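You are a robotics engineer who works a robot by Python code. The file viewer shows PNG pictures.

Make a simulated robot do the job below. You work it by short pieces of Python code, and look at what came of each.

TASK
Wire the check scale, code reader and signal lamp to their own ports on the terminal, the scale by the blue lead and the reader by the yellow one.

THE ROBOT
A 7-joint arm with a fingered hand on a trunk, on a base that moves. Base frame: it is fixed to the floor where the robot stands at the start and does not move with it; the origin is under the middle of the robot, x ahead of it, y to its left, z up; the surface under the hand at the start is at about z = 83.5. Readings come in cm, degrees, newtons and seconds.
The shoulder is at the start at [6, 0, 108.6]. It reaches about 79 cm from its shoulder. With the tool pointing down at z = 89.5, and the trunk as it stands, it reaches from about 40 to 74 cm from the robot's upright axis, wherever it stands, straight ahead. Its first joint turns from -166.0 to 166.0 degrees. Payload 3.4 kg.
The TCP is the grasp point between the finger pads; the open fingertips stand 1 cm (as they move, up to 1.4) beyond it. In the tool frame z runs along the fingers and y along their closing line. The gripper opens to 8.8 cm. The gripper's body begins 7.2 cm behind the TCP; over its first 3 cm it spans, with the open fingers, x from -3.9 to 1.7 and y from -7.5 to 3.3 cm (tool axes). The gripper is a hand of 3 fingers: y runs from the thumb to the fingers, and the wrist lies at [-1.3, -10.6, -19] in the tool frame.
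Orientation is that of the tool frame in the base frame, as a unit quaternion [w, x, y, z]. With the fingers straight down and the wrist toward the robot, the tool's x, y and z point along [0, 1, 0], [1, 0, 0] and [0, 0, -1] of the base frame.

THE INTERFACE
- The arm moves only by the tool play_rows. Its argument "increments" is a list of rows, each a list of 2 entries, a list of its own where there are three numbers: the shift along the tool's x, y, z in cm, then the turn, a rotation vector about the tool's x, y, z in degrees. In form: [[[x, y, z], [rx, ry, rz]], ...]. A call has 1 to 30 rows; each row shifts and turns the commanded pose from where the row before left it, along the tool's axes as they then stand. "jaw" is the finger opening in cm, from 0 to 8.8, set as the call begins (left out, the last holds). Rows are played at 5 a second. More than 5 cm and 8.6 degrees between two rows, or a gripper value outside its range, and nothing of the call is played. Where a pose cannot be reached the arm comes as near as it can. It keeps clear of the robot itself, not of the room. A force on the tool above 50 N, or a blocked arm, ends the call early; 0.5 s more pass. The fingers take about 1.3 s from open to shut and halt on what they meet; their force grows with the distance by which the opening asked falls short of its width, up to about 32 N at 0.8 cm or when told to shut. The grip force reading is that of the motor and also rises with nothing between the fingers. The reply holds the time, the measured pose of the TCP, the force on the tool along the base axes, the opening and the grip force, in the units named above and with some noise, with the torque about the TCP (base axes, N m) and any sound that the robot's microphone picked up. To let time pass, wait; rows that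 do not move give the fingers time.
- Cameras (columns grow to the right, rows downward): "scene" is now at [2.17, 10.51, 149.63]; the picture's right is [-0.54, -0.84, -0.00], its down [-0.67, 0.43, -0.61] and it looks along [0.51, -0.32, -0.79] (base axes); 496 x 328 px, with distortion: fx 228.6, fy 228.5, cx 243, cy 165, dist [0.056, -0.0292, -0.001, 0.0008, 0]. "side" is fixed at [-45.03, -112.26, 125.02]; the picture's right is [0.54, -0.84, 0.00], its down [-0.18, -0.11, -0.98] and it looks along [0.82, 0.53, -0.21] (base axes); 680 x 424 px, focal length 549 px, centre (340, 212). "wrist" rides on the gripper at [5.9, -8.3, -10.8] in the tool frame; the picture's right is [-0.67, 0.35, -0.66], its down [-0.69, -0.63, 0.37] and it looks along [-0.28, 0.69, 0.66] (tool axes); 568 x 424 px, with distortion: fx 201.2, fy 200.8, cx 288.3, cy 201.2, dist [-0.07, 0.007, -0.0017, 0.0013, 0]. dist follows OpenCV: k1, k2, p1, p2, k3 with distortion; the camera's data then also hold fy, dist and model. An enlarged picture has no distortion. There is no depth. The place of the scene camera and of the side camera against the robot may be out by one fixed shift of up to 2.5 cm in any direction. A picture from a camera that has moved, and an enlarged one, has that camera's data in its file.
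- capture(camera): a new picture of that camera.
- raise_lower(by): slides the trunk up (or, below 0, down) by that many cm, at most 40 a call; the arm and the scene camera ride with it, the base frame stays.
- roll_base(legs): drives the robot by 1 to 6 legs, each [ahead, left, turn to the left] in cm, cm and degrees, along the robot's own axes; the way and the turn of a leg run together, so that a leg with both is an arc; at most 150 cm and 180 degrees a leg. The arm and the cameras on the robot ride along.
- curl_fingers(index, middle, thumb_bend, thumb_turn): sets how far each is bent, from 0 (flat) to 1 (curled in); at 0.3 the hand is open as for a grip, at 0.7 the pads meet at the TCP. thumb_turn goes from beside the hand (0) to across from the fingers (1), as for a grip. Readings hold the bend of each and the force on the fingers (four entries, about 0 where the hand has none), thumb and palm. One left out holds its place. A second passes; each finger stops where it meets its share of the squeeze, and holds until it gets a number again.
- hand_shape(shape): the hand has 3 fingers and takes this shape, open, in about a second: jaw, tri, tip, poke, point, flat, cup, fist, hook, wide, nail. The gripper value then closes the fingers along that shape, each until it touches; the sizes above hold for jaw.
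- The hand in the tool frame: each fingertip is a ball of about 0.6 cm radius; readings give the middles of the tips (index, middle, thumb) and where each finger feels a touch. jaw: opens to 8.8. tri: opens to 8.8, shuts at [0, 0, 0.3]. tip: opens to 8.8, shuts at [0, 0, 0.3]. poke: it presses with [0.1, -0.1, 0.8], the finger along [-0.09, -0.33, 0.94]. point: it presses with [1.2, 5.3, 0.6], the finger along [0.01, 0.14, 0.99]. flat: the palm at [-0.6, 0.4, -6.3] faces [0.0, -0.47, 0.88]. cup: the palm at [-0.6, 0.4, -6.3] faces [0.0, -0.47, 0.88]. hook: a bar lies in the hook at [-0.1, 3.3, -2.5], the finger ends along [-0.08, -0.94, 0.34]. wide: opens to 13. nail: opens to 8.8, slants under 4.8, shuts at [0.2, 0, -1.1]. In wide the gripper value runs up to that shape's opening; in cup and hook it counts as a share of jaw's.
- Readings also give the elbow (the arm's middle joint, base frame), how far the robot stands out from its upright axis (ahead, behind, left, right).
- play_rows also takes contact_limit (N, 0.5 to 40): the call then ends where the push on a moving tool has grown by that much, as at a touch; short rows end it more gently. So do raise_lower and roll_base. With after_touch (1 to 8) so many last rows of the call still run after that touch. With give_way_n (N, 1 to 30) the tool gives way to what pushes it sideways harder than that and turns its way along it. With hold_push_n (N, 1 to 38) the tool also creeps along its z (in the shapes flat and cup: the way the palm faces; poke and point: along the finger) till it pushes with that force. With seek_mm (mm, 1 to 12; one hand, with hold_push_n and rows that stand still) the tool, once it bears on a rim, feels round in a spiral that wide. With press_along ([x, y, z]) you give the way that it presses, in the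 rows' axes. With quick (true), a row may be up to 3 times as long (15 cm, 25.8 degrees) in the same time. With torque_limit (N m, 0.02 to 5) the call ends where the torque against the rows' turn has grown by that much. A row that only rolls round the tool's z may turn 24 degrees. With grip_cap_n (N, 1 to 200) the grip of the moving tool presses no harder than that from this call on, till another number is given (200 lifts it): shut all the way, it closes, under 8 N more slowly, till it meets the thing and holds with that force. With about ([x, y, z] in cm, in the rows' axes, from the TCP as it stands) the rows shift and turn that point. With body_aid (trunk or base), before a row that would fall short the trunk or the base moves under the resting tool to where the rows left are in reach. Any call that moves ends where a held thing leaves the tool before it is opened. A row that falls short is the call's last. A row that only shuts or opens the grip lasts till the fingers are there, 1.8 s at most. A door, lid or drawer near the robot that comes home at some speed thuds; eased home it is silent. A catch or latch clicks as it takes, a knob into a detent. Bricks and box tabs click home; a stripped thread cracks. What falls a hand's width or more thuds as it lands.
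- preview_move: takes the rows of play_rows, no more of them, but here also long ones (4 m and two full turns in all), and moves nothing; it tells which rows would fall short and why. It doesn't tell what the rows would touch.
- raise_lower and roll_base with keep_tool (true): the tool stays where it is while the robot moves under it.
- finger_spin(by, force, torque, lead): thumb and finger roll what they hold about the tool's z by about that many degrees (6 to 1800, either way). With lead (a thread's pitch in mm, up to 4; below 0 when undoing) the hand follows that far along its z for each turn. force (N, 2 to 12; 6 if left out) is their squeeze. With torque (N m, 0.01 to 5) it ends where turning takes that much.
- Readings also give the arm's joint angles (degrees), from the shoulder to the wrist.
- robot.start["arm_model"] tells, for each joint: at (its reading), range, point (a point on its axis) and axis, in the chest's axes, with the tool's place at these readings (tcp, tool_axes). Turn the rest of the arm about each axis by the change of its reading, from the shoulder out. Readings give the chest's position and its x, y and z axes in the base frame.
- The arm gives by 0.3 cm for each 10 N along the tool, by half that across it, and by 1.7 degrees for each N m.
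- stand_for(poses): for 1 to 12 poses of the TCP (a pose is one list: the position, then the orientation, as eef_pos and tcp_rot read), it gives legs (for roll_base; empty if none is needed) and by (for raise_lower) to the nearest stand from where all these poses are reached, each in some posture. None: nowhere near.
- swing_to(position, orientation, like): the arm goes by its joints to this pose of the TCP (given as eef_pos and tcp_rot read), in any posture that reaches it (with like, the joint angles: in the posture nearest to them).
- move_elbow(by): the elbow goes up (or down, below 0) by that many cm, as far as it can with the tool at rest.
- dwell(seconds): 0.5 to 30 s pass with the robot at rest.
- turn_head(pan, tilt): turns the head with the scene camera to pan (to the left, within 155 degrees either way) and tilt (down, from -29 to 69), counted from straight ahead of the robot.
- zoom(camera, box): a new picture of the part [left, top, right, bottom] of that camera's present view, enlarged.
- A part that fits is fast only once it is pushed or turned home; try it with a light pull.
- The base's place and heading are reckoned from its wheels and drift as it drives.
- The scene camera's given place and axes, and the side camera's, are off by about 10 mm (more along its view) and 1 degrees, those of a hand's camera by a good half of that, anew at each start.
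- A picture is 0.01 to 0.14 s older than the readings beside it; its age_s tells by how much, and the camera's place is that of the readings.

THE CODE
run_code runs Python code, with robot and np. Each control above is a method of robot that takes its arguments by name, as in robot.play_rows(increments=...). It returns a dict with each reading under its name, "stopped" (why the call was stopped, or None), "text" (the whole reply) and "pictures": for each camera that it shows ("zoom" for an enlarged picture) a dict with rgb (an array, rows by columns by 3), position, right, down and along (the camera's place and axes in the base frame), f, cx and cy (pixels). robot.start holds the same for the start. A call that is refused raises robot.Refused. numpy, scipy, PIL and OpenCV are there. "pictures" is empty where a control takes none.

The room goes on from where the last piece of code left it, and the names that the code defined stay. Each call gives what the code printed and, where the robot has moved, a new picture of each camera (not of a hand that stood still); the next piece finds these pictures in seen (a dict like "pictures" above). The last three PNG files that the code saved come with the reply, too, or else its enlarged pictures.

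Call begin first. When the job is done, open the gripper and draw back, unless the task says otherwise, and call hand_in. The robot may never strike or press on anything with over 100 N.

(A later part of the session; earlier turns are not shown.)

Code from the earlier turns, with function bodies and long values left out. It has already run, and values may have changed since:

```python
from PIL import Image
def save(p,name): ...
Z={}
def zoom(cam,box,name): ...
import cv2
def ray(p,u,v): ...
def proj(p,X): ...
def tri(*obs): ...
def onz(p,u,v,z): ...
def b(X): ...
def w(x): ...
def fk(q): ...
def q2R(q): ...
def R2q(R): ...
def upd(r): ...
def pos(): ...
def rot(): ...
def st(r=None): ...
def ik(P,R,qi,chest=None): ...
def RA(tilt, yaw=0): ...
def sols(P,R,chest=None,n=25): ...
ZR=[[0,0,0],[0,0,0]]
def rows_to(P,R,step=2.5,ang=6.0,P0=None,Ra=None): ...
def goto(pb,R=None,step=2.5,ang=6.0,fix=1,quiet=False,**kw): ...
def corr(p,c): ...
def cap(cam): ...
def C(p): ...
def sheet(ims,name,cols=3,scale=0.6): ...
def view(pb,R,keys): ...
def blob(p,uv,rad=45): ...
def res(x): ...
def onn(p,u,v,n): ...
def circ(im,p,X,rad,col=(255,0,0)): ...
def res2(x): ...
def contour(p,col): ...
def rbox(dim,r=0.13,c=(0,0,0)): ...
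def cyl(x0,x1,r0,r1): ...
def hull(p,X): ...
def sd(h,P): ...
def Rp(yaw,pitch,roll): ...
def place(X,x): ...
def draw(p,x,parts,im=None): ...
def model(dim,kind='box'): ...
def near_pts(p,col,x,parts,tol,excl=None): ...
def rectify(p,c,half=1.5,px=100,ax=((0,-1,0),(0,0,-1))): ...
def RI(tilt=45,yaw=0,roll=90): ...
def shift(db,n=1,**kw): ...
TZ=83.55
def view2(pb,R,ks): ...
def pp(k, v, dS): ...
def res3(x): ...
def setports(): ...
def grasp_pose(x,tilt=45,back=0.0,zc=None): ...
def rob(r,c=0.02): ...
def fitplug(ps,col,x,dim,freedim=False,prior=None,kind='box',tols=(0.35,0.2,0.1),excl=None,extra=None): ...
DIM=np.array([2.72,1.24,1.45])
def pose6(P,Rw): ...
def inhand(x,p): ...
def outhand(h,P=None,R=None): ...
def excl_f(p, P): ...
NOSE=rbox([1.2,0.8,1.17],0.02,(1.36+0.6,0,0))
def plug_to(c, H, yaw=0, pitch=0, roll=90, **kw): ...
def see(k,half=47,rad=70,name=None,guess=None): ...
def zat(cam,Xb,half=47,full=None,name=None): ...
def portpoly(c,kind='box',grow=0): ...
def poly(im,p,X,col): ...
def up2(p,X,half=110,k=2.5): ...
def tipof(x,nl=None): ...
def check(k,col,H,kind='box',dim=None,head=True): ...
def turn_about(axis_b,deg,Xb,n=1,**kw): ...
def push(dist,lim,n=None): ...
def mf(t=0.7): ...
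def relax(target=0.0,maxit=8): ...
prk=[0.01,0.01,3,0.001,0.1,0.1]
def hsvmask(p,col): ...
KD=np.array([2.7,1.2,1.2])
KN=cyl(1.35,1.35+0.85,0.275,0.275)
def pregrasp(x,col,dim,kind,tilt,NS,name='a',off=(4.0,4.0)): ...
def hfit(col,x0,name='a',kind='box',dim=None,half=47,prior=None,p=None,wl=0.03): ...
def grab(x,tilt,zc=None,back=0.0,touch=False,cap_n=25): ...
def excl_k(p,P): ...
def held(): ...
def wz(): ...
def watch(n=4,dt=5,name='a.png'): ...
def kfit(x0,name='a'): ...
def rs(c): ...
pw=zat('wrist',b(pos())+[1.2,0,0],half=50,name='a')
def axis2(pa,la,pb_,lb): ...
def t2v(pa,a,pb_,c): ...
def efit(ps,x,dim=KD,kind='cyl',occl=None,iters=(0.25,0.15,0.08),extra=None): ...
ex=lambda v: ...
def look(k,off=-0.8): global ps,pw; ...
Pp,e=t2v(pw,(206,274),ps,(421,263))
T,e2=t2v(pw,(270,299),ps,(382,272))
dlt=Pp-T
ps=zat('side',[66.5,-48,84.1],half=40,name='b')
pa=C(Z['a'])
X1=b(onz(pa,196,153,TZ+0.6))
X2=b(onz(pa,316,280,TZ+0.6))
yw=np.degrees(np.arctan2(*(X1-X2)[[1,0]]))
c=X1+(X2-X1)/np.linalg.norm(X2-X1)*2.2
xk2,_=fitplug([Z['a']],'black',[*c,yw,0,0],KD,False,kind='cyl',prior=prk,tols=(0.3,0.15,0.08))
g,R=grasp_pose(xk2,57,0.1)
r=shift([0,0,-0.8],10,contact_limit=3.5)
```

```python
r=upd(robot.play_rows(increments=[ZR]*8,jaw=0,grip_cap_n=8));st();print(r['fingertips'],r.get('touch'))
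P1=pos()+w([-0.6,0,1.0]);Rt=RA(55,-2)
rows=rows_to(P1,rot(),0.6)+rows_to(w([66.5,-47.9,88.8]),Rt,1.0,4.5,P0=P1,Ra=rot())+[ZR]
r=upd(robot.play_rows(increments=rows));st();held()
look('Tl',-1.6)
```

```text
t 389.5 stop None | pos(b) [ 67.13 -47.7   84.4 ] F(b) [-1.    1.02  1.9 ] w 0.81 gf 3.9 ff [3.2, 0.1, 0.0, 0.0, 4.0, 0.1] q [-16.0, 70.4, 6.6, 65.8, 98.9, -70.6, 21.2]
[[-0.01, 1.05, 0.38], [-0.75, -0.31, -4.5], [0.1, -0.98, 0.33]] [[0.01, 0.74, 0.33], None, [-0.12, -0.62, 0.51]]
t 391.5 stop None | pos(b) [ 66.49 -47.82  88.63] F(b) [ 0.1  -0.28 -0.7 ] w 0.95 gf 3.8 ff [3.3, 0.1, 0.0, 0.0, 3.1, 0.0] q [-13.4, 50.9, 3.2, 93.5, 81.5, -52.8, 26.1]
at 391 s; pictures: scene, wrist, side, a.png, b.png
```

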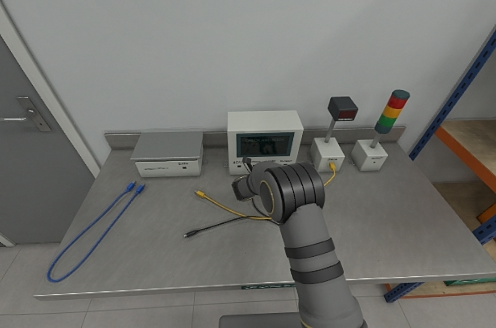

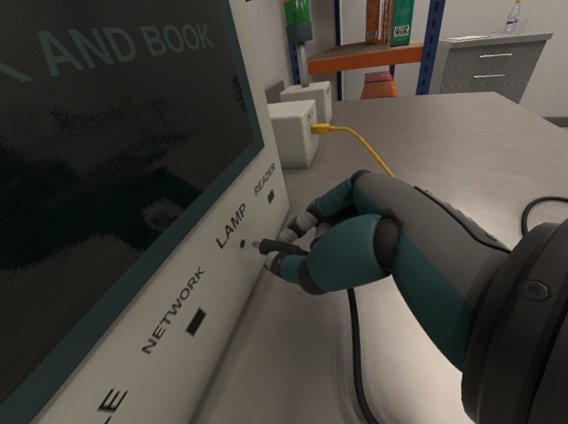

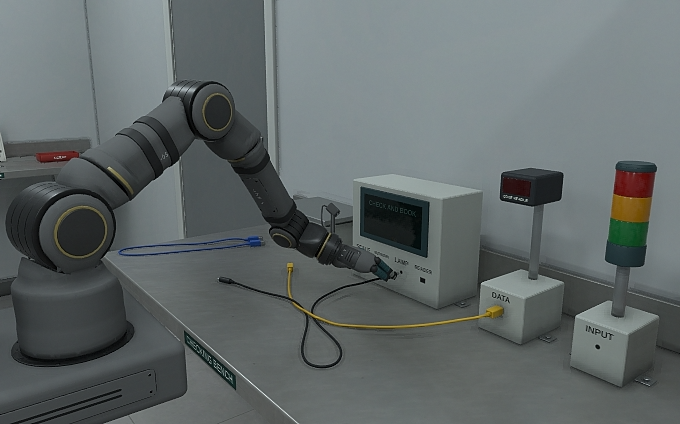

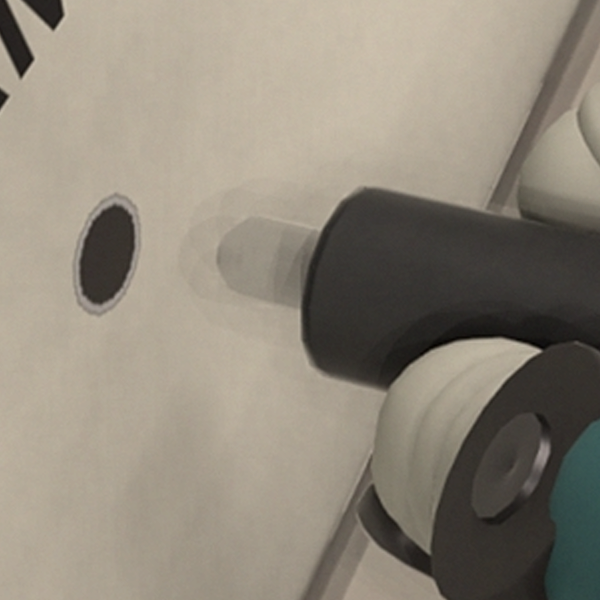

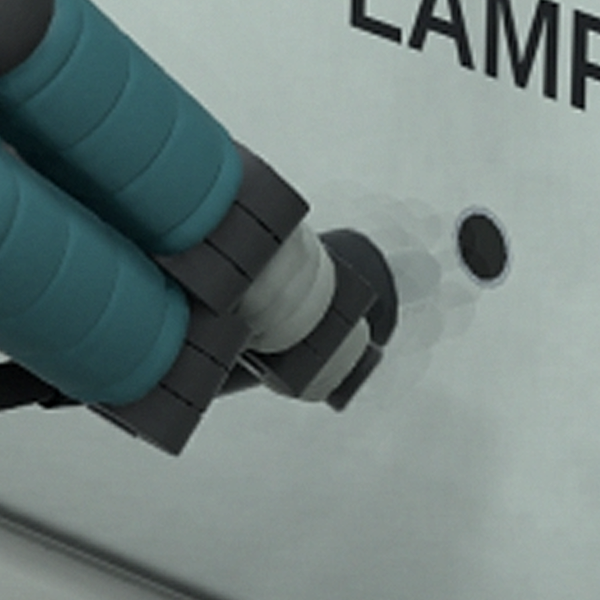

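```python
Pp,e=t2v(pw,(106,255),ps,(483,246));T,e2=t2v(pw,(226,255),ps,(432,265));print(Pp,e,T,e2,Pp-T)
print(axis2(pw,[(366,188),(600,232)],ps,[(432,265),(35,381)]),axis2(pw,[(226,255),(345,281)],ps,[(432,265),(35,381)]))
```

```text
[ 69.92 -47.97  88.51] [0.06, 0.06] [ 69.09 -48.12  88.52] [0.07, 0.07] [ 0.83  0.15 -0.02]
(np.float64(-1.0723599449287307), np.float64(1.4306441957975782)) (np.float64(-1.6955716698957906), np.float64(1.7415787577952708))
at 391 s; pictures: none, as the robot has not moved
```

```python
R=rot();r=upd(robot.play_rows(increments=[[(R.T@w([0.3,0.15,-0.02])).tolist(),[0,0,0]],[(R.T@w([0.3,0,0])).tolist(),[0,0,0]],ZR]));st()
look('Tl',-0.8)
```

```text
t 392.2 stop None | pos(b) [ 66.94 -47.63  88.6 ] F(b) [ 0.52 -0.56 -0.4 ] w 0.95 gf 4.1 ff [3.2, 0.0, 0.0, 0.1, 3.1, 0.0] q [-13.4, 51.8, 3.4, 91.6, 82.2, -52.8, 24.8]
at 392 s; pictures: scene, wrist, side, a.png, b.png
```

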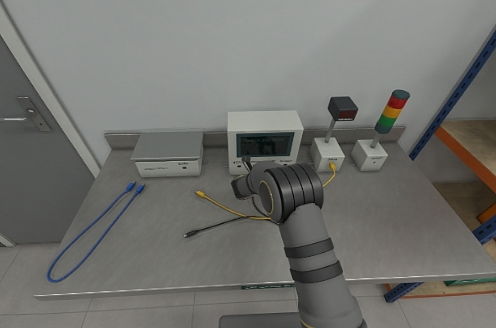

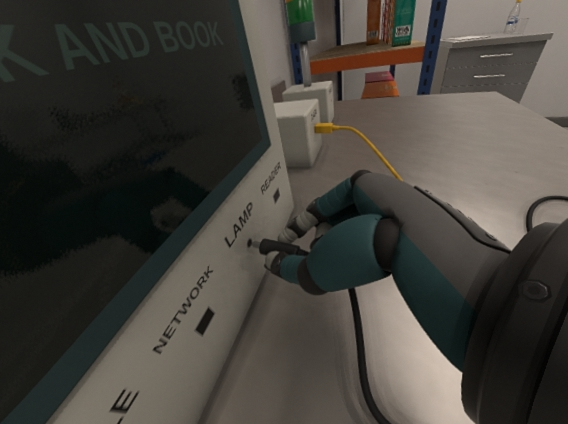

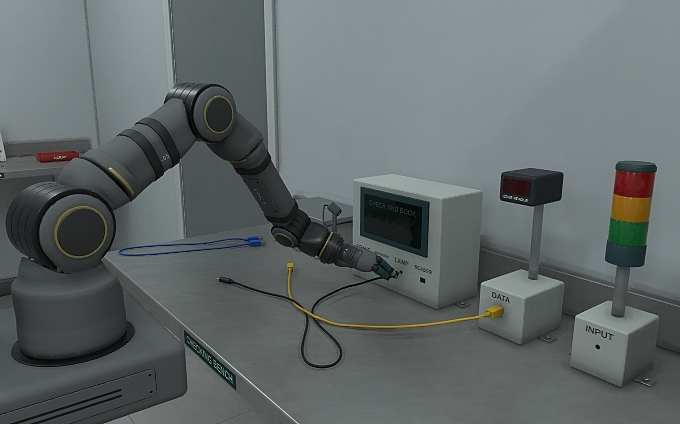

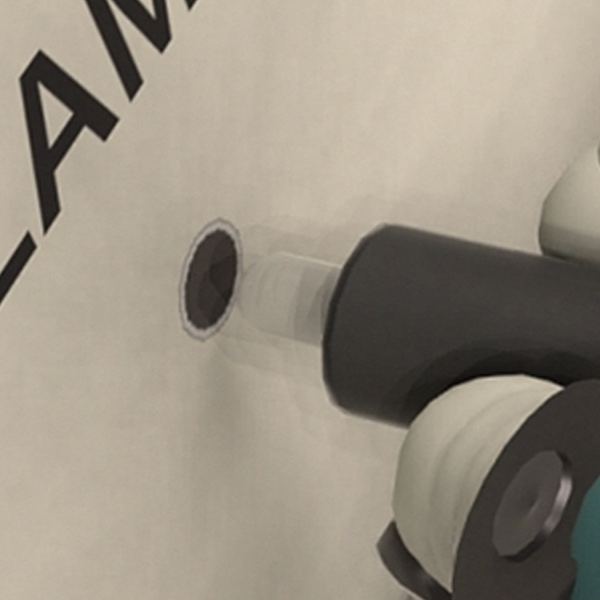

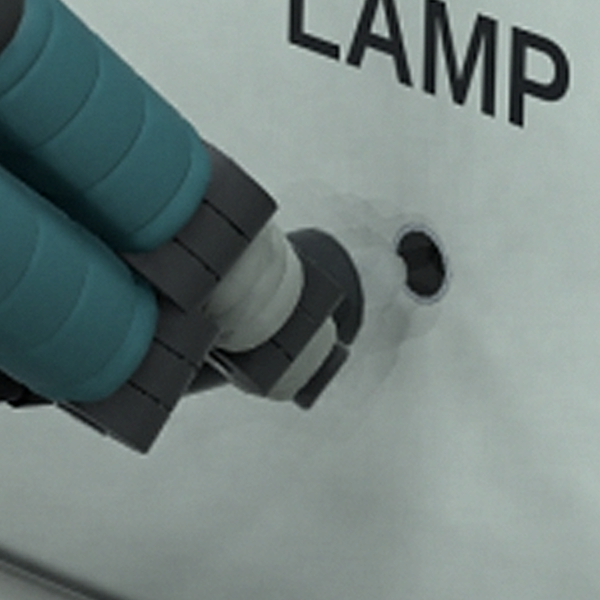

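```python
r=shift([0.8,-0.02,0.01],7,contact_limit=6);st();print(r['text'].split('\n')[-2:],r['fingertips'])
look('Tl',-0.8)
```

```text
t 394.2 stop None | pos(b) [ 67.58 -47.63  88.75] F(b) [-4.08 -0.19 -0.1 ] w 1.0 gf 7.4 ff [6.5, 0.1, 0.0, 0.0, 6.4, 0.0] q [-13.0, 52.9, 3.5, 89.4, 82.8, -52.5, 23.3]
['chest axes: [[0.9374, -0.3484, 0.0004], [0.3484, 0.9374, -0.0008], [-0.0001, 0.0008, 1.0]]', 'head pan, tilt: [-2.9, 45.0]'] [[0.01, 1.08, 0.31], [-0.68, -0.32, -4.77], [-0.01, -1.0, 0.23]]
at 394 s; pictures: scene, wrist, side, a.png, b.png
```

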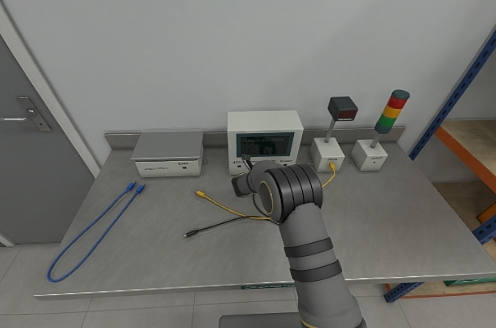

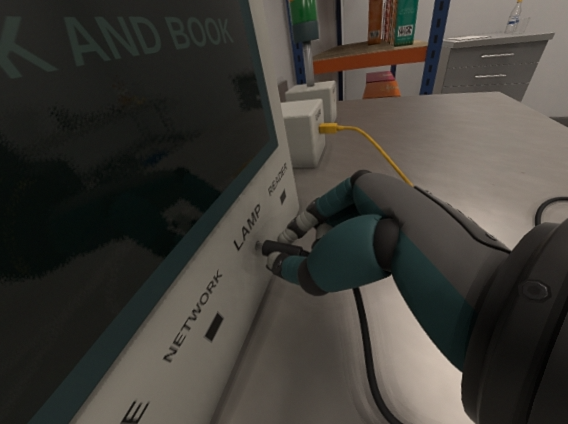

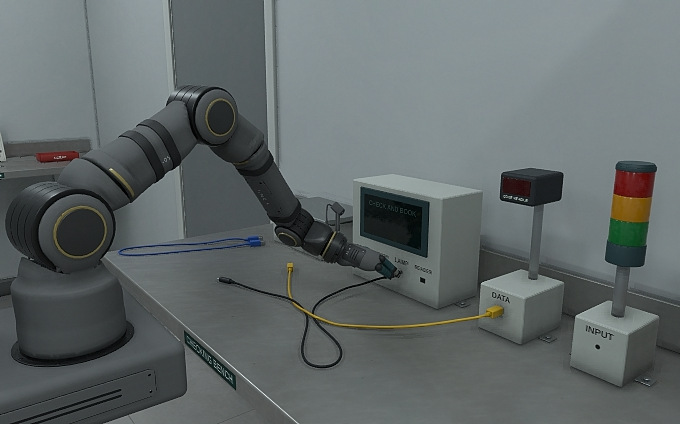

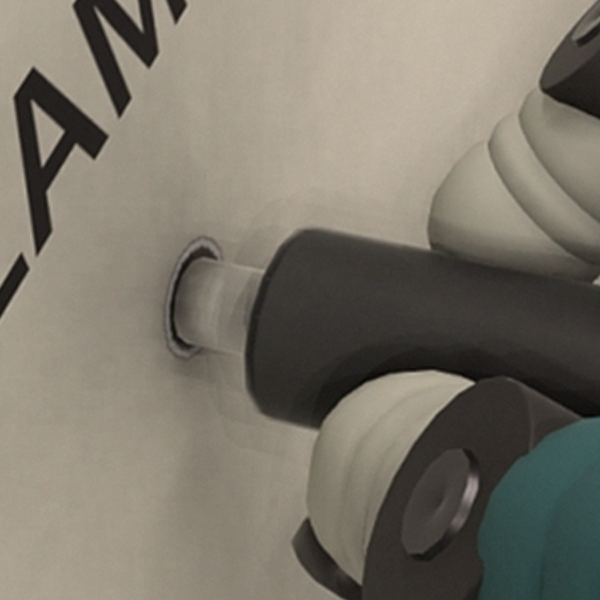

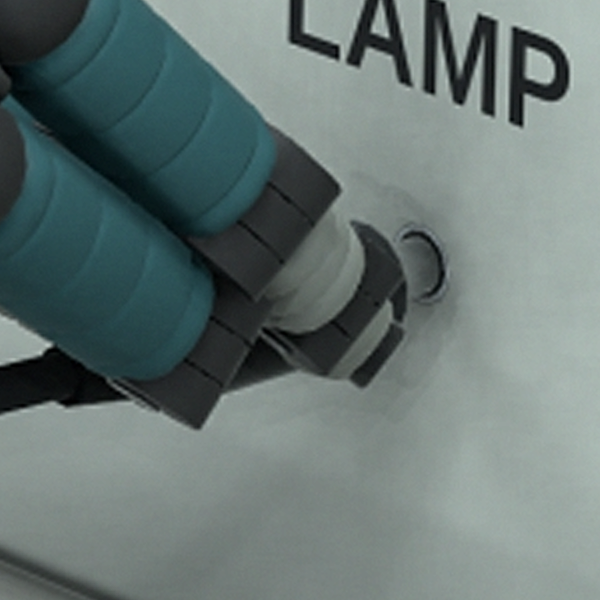

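```python
r=shift([0.9,0,0],7,contact_limit=10,grip_cap_n=17);st();print([l for l in r['text'].split('\n') if 'heard' in l],r['fingertips'])
look('Tl',-0.8)
```

```text
t 396.1 stop None | pos(b) [ 68.3  -47.66  88.82] F(b) [-12.11  -1.49   3.  ] w 0.82 gf 17.4 ff [16.4, 0.0, 0.0, 0.1, 16.0, 0.0] q [-12.8, 53.9, 3.6, 87.2, 83.6, -52.5, 21.8]
[] [[0.01, 1.08, 0.31], [-0.7, -0.18, -4.91], [-0.08, -0.73, 0.18]]
at 396 s; pictures: scene, wrist, side, a.png, b.png
```

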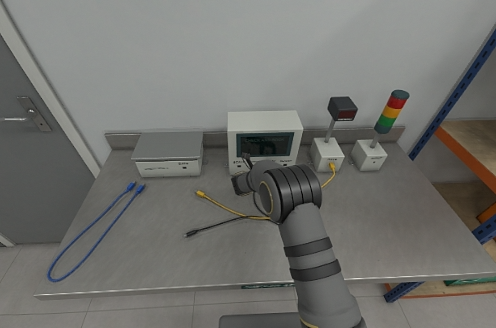

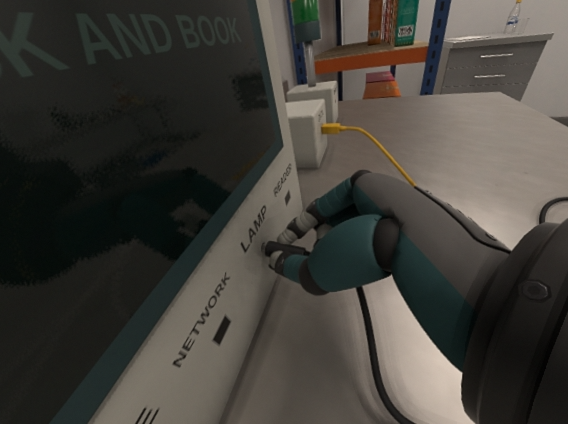

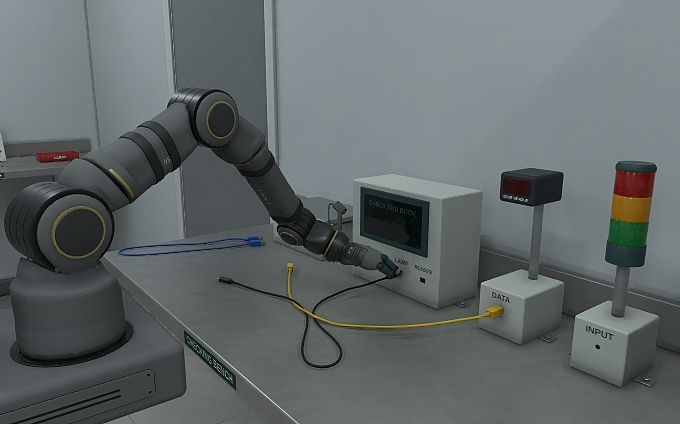

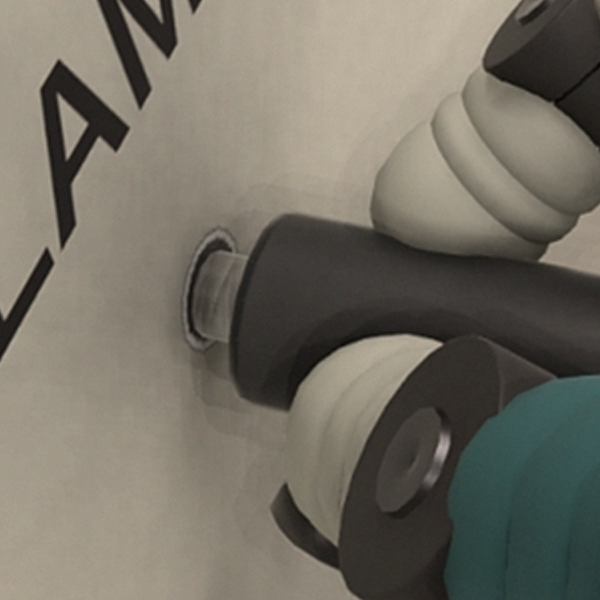

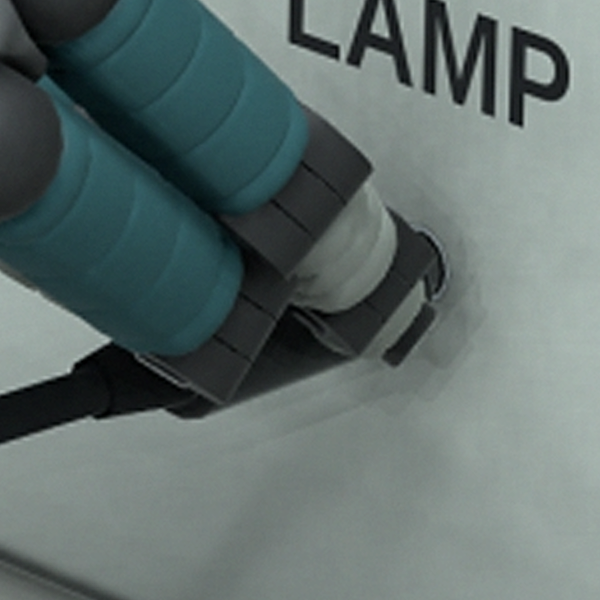

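```python
R=rot();rows=[[(R.T@w(v)).tolist(),[0,0,0]] for v in ([0,-0.04,0.14],[0.05,-0.02,0.12],[0.1,0,0.03],[0.1,0,0],[0.1,0,0])]
r=upd(robot.play_rows(increments=rows,contact_limit=9));st();print([l for l in r['text'].split('\n') if 'heard' in l],r['fingertips'])
look('Tl',-0.8)
```

```text
t 397.8 stop None | pos(b) [ 68.8  -47.91  89.41] F(b) [-7.45 -0.56  8.4 ] w 0.28 gf 2.4 ff [0.0, 0.0, 0.0, 0.1, 14.1, 0.1] q [-12.5, 54.1, 3.7, 85.8, 83.9, -52.3, 20.6]
['heard: snap'] [[0.05, 1.03, 0.4], [-0.69, -0.23, -4.08], [0.36, 0.08, -0.1]]
at 398 s; pictures: scene, wrist, side, a.png, b.png
```

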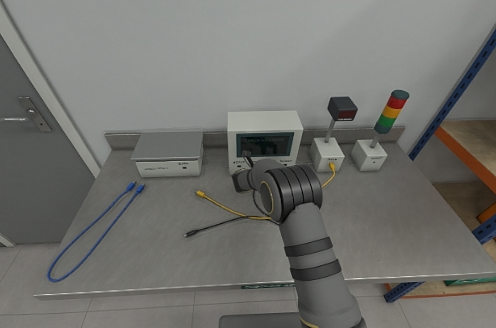

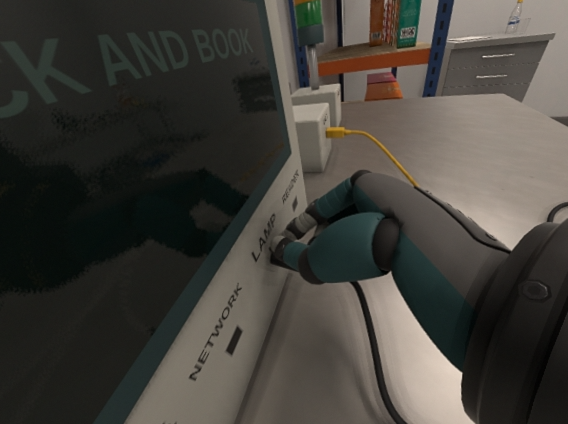

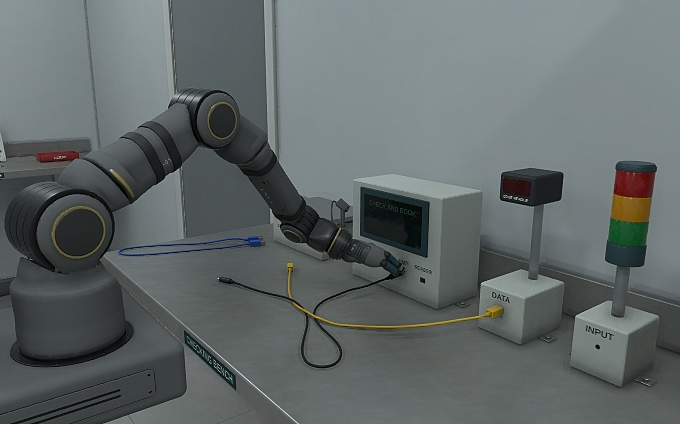

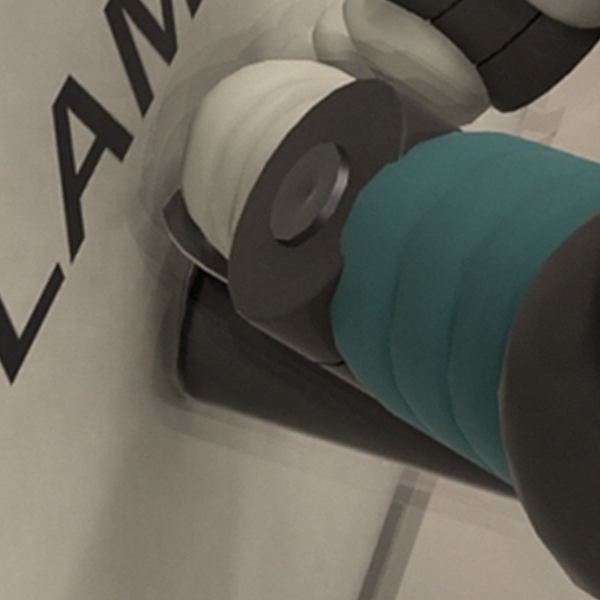

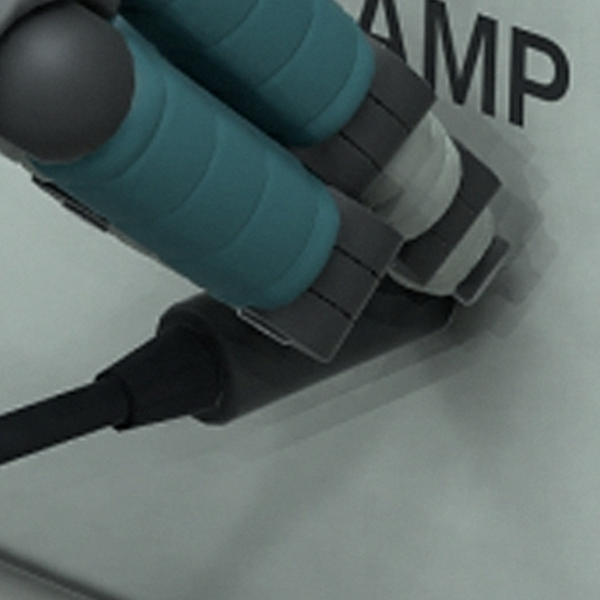

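```python
shift([-0.15,0,1.0],3);st()
upd(robot.play_rows(increments=[ZR]*3,jaw=2.4));shift([-3,0,3],3);shift([-3,-1,0],2);upd(robot.dwell(seconds=0.5));st()
look('Tl',-1.2)
```

```text
t 398.4 stop stopped in row 1: the held thing left the tool; the commanded pose is now the measured one | pos(b) [ 68.78 -47.84  89.17] F(b) [-4.25  0.59  2.  ] w 0.08 gf 5.1 ff [0.1, 0.0, 0.1, 0.0, 0.0, 0.1] q [-12.5, 53.9, 3.6, 86.2, 83.7, -52.3, 20.9]
t 403.4 stop None | pos(b) [ 62.9  -48.89  92.15] F(b) [ 0.78  0.49 -0.1 ] w 2.3 gf 0.0 ff [0.1, 0.1, 0.0, 0.1, 0.1, 0.1] q [-13.0, 40.2, 3.3, 105.8, 80.4, -53.0, 28.3]
at 403 s; pictures: scene, wrist, side, a.png, b.png
```

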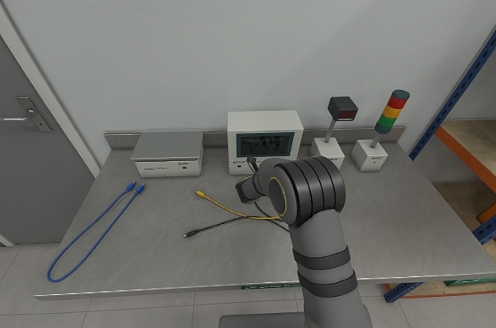

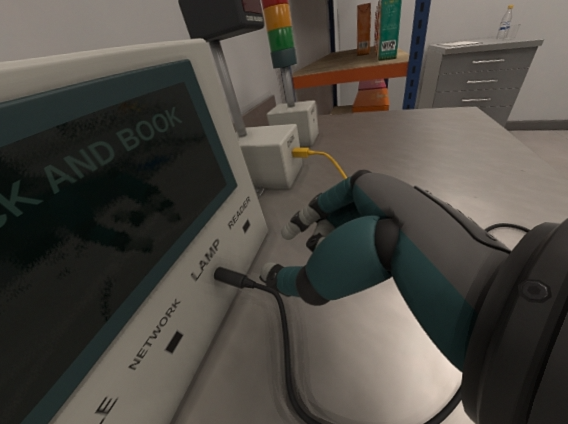

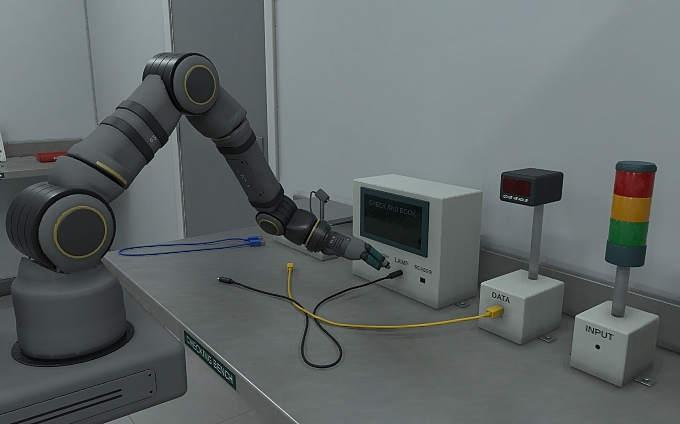

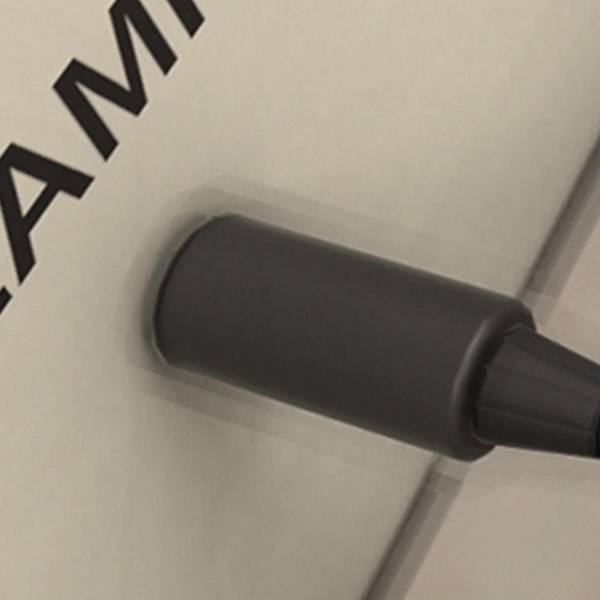

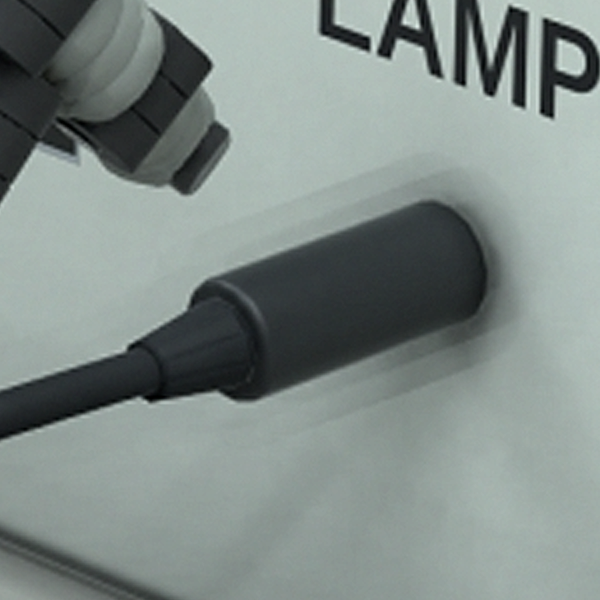

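```python
ps['cam']='side'
F_,e=t2v(pw,(192,290),ps,(447,262));Rr,e2=t2v(pw,(500,380),ps,(228,342));print(F_,e,Rr,e2,np.linalg.norm(F_-Rr))
c=(F_+Rr)/2-[0.2,0,0];print(c)
R=RA(50,0);g=b(w(c)-R@[0,0,0.33])
goto(g+[-0.6,0,1.6],R,step=1.5,fix=0);goto(g,R,step=0.4,contact_limit=2.5)
r=upd(robot.play_rows(increments=[ZR]*8,jaw=0,grip_cap_n=12));st();print(r['fingertips'],r.get('touch'))
r=shift([0.35,0,0],4,contact_limit=7);st();print([l for l in r['text'].split('\n') if 'heard' in l])
look('Tl',-1.0);ims=[np.array(Image.open('a.png'))]
r=shift([-0.55,0,0],7,contact_limit=9.5);st();print(mf(0.5))
look('Tl',-1.0);ims.append(np.array(Image.open('a.png')))
sheet(ims,'a.png',2,1)
```

```text
[ 69.95 -47.84  88.37] [0.09, 0.09] [ 67.09 -47.83  88.16] [0.11, 0.11] 2.86531836425208
[ 68.32 -47.83  88.26]
t 404.8 stop None | pos(b) [ 67.52 -47.75  90.24] F(b) [1.1  0.18 0.  ] w 2.3 gf 0.0 ff [0.0, 0.0, 0.0, 0.1, 0.0, 0.0] q [-10.8, 48.5, 5.0, 90.8, 87.3, -49.5, 13.2]
t 407.0 stop None | pos(b) [ 68.09 -47.93  88.52] F(b) [ 0.74 -0.58  0.5 ] w 2.3 gf 0.0 ff [0.0, 0.0, 0.0, 0.0, 0.1, 0.0] q [-10.9, 52.0, 4.6, 88.1, 86.3, -49.3, 14.3]
t 410.3 stop None | pos(b) [ 68.1  -47.93  88.57] F(b) [ 1.4  -1.83 -0.5 ] w 0.65 gf 12.2 ff [12.0, 0.1, 0.0, 0.0, 10.5, 0.0] q [-10.9, 52.0, 4.6, 88.1, 86.5, -49.3, 14.2]
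[[0.13, 0.81, 0.38], [-0.69, -0.25, -4.85], [0.0, -1.25, 0.17]] [[0.05, 0.41, 0.3], None, [0.15, -0.83, 0.28]]
t 411.4 stop None | pos(b) [ 68.19 -47.97  88.58] F(b) [-6.36 -1.23  0.8 ] w 0.69 gf 12.2 ff [12.9, 0.0, 0.1, 0.0, 10.9, 0.0] q [-10.8, 52.4, 4.7, 87.2, 86.9, -49.4, 13.5]
[]
t 413.0 stop None | pos(b) [ 68.   -47.86  88.66] F(b) [ 1.66 -3.12 -0.3 ] w 0.75 gf 12.3 ff [12.2, 0.0, 0.0, 0.1, 10.5, 0.0] q [-11.0, 51.9, 4.6, 88.1, 86.4, -49.5, 14.3]
[ 2.45 -1.86 -0.04]
at 414 s; pictures: scene, wrist, side, b.png, a.png
```

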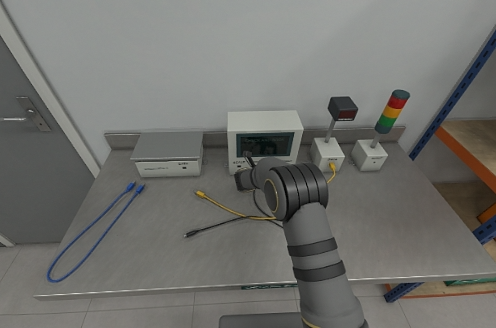

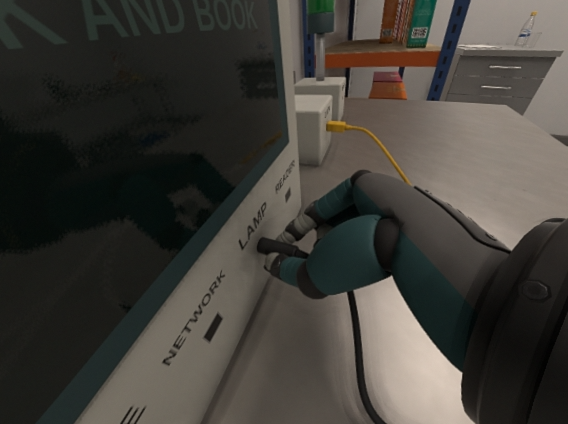

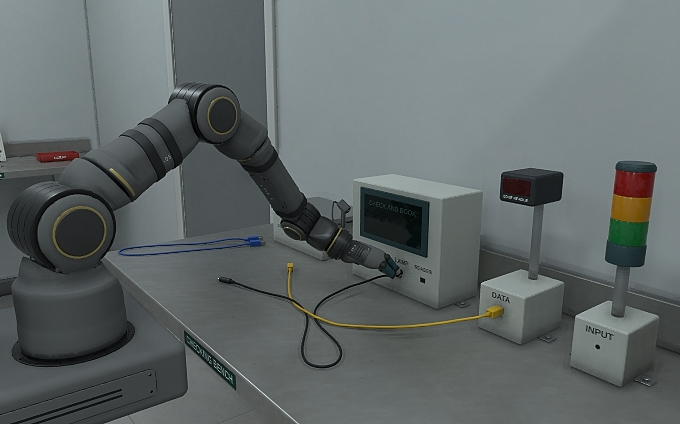

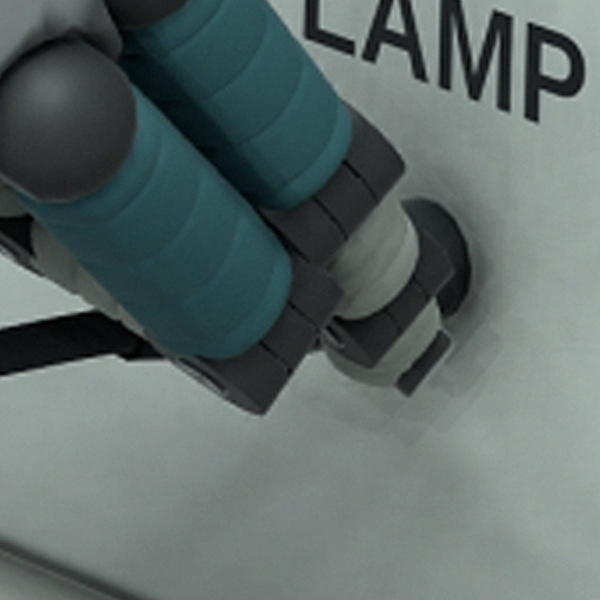

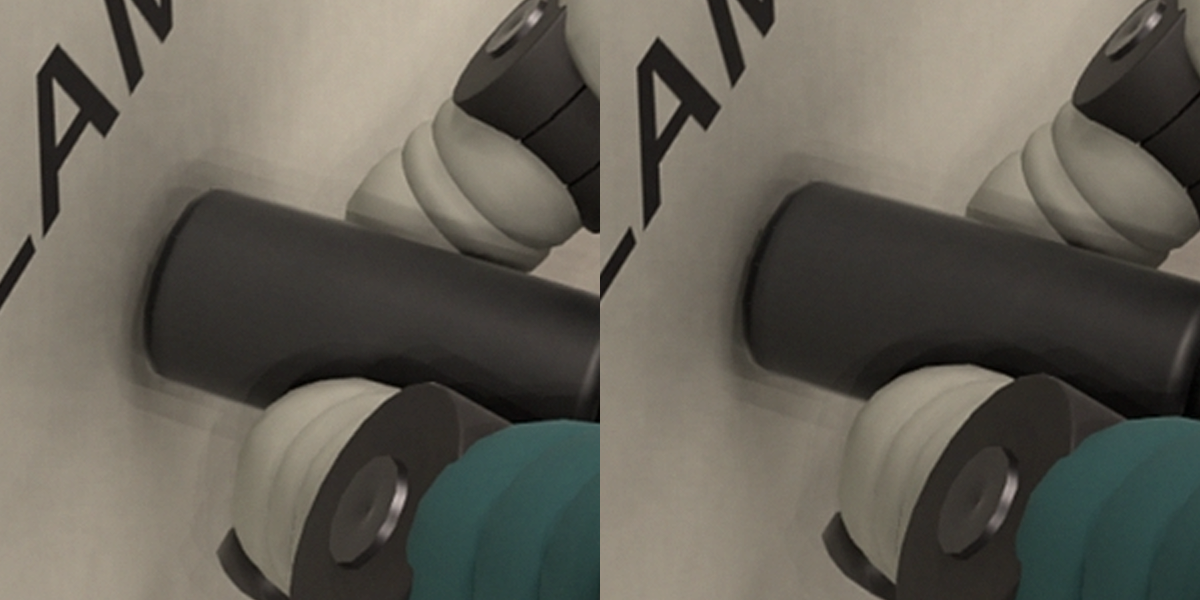

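```python
shift([0.2,0,0],2)
upd(robot.play_rows(increments=[ZR]*4,jaw=2.4));shift([-1,0,2.5],3);shift([-5,0,5],3);st()
goto([50,-52,103],RA(45,60),fix=0)
upd(robot.move_elbow(by=-8))
upd(robot.dwell(seconds=0.5));st()
zat('scene',[50,-42,84],half=70,name='a')
zat('side',[49,-40,84],half=70,name='b')
```

```text
t 418.6 stop None | pos(b) [ 62.1  -48.05  96.05] F(b) [-1.01 -0.15  0.6 ] w 2.6 gf 0.1 ff [0.1, 0.0, 0.1, 0.0, 0.0, 0.0] q [-10.9, 31.5, 6.5, 107.7, 89.3, -50.8, 13.2]
t 421.4 stop None | pos(b) [ 50.02 -51.86 103.1 ] F(b) [-0.08  0.82  0.1 ] w 2.6 gf 0.0 ff [0.0, 0.0, 0.0, 0.0, 0.0, 0.0] q [19.9, -3.2, -2.9, 136.2, -85.2, -29.4, 120.8]
t 424.7 stop None | pos(b) [ 50.06 -51.84 103.08] F(b) [-0.57  0.11 -0.8 ] w 2.6 gf 0.0 ff [0.1, 0.1, 0.0, 0.0, 0.0, 0.0] q [115.4, -46.4, 80.4, 136.2, -67.6, -69.1, 133.0]
at 425 s; pictures: scene, wrist, side, a.png, b.png
```

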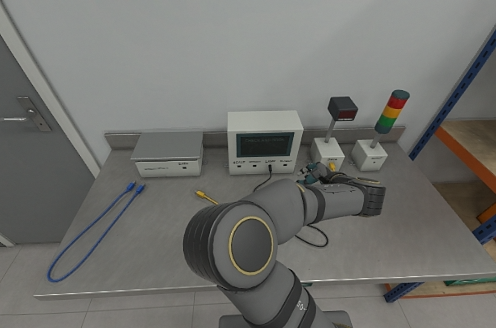

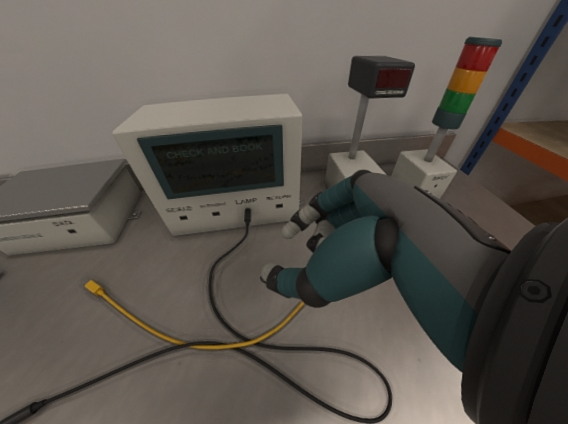

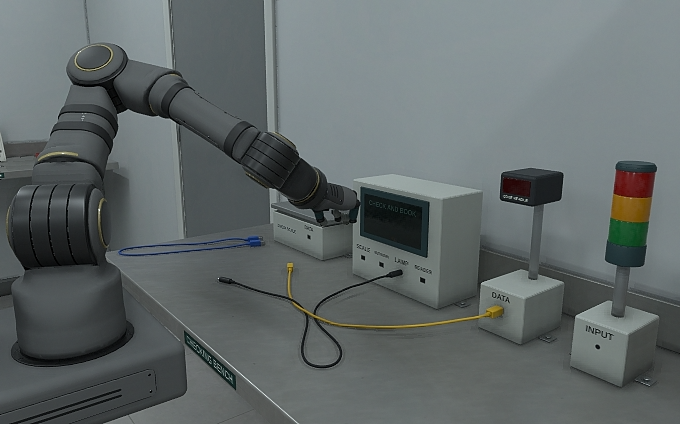

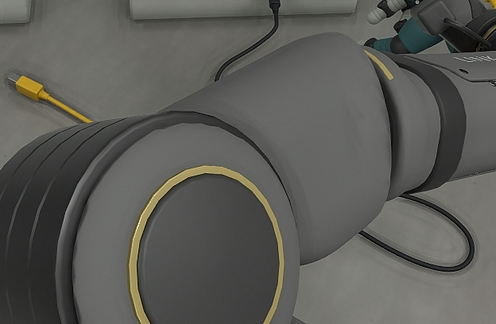

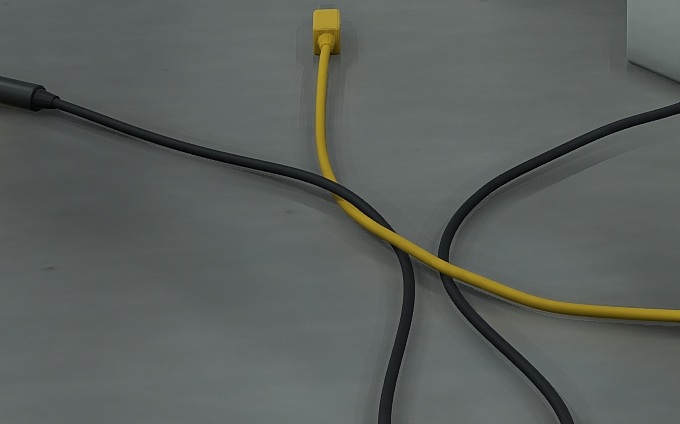

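```python
upd(robot.move_elbow(by=8))
goto([50,-32,100],RA(45,55),fix=0)
pw_=cap('wrist');p=zat('wrist',[59,-22,84.2],half=60,name='a',full=pw_)
P=contour(p,'yellow');m=hsvmask(p,'yellow');dt=cv2.distanceTransform(m,cv2.DIST_L2,5);v,u=np.where(dt>0.7*dt.max());c=b(onz(C(p),u.mean(),v.mean(),TZ+0.73));print(c)
xy1,_=fitplug([p],'yellow',[*c,50,0,0],DIM,False,prior=[0.01,0.01,3,0.001,0.1,0.001],tols=(0.6,0.3,0.15,0.08))
Image.fromarray(draw(p,xy1,model(DIM)+[NOSE])).save('a.png')
```

```text
t 428.4 stop None | pos(b) [ 50.01 -31.92  99.86] F(b) [-0.21 -0.61  0.  ] w 2.6 gf 0.1 ff [0.0, 0.1, 0.0, 0.0, 0.1, 0.1] q [70.6, -35.2, 88.5, 138.8, -42.4, -19.0, 133.8]
[ 60.12 -21.35  84.28]
fit [ 60.15 -21.3   84.28  57.15  -0.08   0.65] [2.72 1.24 1.45] med 0.008 [132]
at 428 s; pictures: scene, wrist, side, a.png
```

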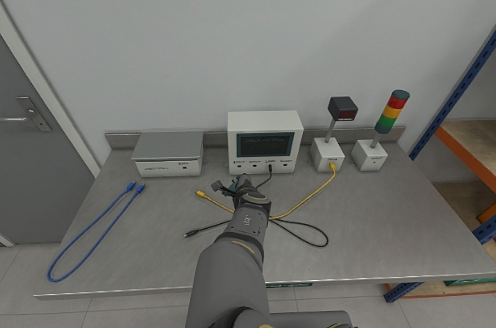

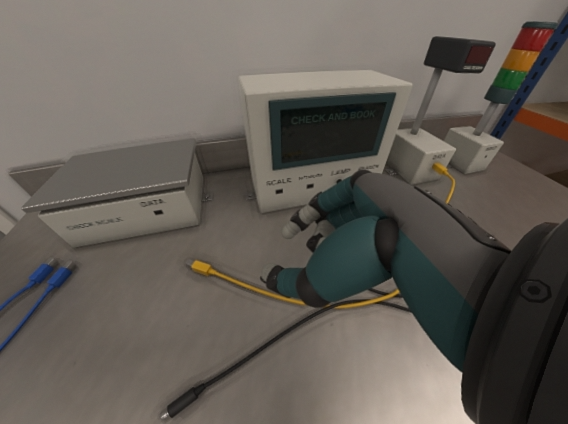

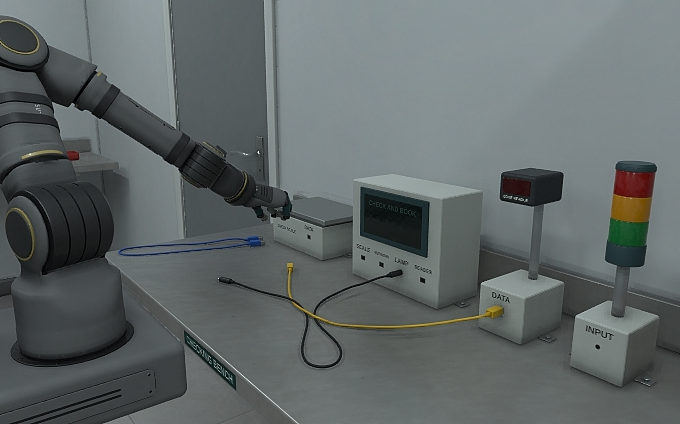

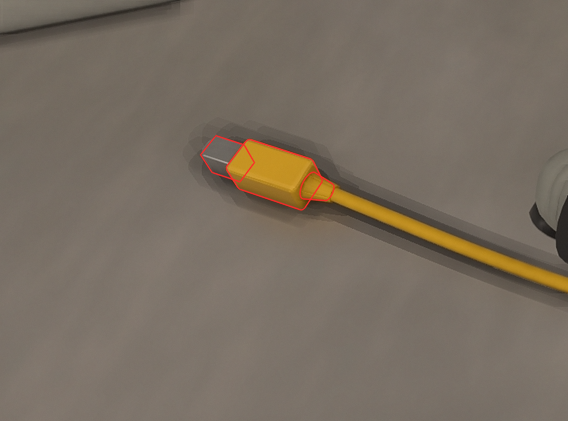

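```python
goto([49,-32,105],RA(45,50),fix=0)
P=w([49,-32,104]);R=RA(45,50)
q,e,pts=ik(P,R,np.array([-10,10,-10,135,-50,-20,90.]));print(q,e)
r=upd(robot.swing_to(position=P.tolist(),orientation=R2q(R),like=q.tolist()));st()
xy1=pregrasp(xy1,'yellow',DIM,'box',48,NOSE,off=(4.5,4.0))
grab(xy1,48,touch=False,cap_n=30)
r=shift([0,0,3],4);upd(robot.dwell(seconds=0.5));st()
x,H,p=hfit('yellow',np.r_[b(pos()+rot()@[0.2,-0.15,0.3]),xy1[3],0,0],name='b')
```

```text
t 429.6 stop None | pos(b) [ 48.89 -31.94 105.05] F(b) [-0.2  -0.92 -0.2 ] w 2.6 gf 0.2 ff [0.0, 0.0, 0.1, 0.1, 0.1, 0.1] q [43.1, -23.4, 64.8, 137.5, -49.6, 0.5, 134.9]
[ 47.84 -24.83  69.81 138.48 -16.64  -1.91 103.74] 0.00027803161428783575
t 431.0 stop None | pos(b) [ 48.99 -31.88 104.05] F(b) [-0.33 -0.86 -0.3 ] w 2.6 gf 0.1 ff [0.0, 0.0, 0.0, 0.1, 0.1, 0.0] q [47.9, -24.9, 69.5, 138.2, -32.0, -2.0, 119.0]
t 432.8 stop None | pos(b) [ 57.68 -25.39  91.31] F(b) [ 0.49 -0.46  0.2 ] w 2.6 gf 0.0 ff [0.0, 0.0, 0.0, 0.0, 0.1, 0.1] q [100.9, -55.2, 121.2, 117.0, -17.6, -26.0, 126.1]
t 433.6 stop None | pos(b) [ 57.49 -25.26  88.66] F(b) [ 0.03 -0.09 -0.5 ] w 2.6 gf 0.0 ff [0.0, 0.0, 0.0, 0.1, 0.1, 0.1] q [102.2, -60.8, 123.3, 115.9, -13.1, -29.5, 126.0]
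fit [ 60.19 -21.38  84.27  57.1   -0.17   0.11] [2.72 1.24 1.45] med 0.005 [261]
fit [ 60.2  -21.38  84.27  57.05  -0.15   0.11] [2.72 1.24 1.45] med 0.004 [261]
fit [ 60.2  -21.38  84.27  57.09  -0.17   0.13] [2.72 1.24 1.45] med 0.005 [262]
t 436.1 stop None | pos(b) [ 60.14 -21.54  86.12] F(b) [-0.3   0.85 -1.6 ] w 2.6 gf 0.2 ff [0.0, 0.1, 0.1, 0.1, 0.0, 0.0] q [105.1, -68.1, 126.2, 103.3, -12.2, -23.1, 130.0]
t 437.9 stop None | pos(b) [ 60.01 -21.52  84.38] F(b) [ 0.32  0.01 -0.2 ] w 2.6 gf 0.1 ff [0.1, 0.0, 0.1, 0.1, 0.0, 0.0] q [104.6, -72.0, 126.3, 102.2, -8.3, -23.8, 130.0]
None [[-0.02, 1.72, 0.26], [-0.72, -0.33, -4.03], [-0.05, -1.88, 0.26]]
t 441.5 stop None | pos(b) [ 59.97 -21.53  84.34] F(b) [-0.65 -0.55  0.1 ] w 0.74 gf 29.8 ff [27.8, 0.1, 0.0, 0.0, 27.7, 0.0] q [104.6, -72.0, 126.3, 102.2, -8.2, -23.8, 130.0]
[[0.14, 0.7, 0.32], [-0.77, -0.22, -4.86], [-0.15, -1.22, 0.08]] [[0.13, 0.42, 0.24], None, [-0.01, -0.78, 0.23]]
t 443.3 stop None | pos(b) [ 60.13 -21.64  87.54] F(b) [-0.97  0.93 -0.5 ] w 0.7 gf 30.4 ff [26.9, 0.0, 0.1, 0.0, 26.6, 0.1] q [104.5, -65.6, 125.7, 104.5, -12.5, -22.2, 129.0]
fit [ 60.07 -21.23  87.34  58.66   0.4    3.68] [2.72 1.24 1.45] med 0.004 [263]
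pinch in plug frame [-0.03  0.03  0.1 ] tip line [ 0.04 -1.   -0.04] tilt in hand 47.7
at 443 s; pictures: scene, wrist, side, a.png, b.png
```

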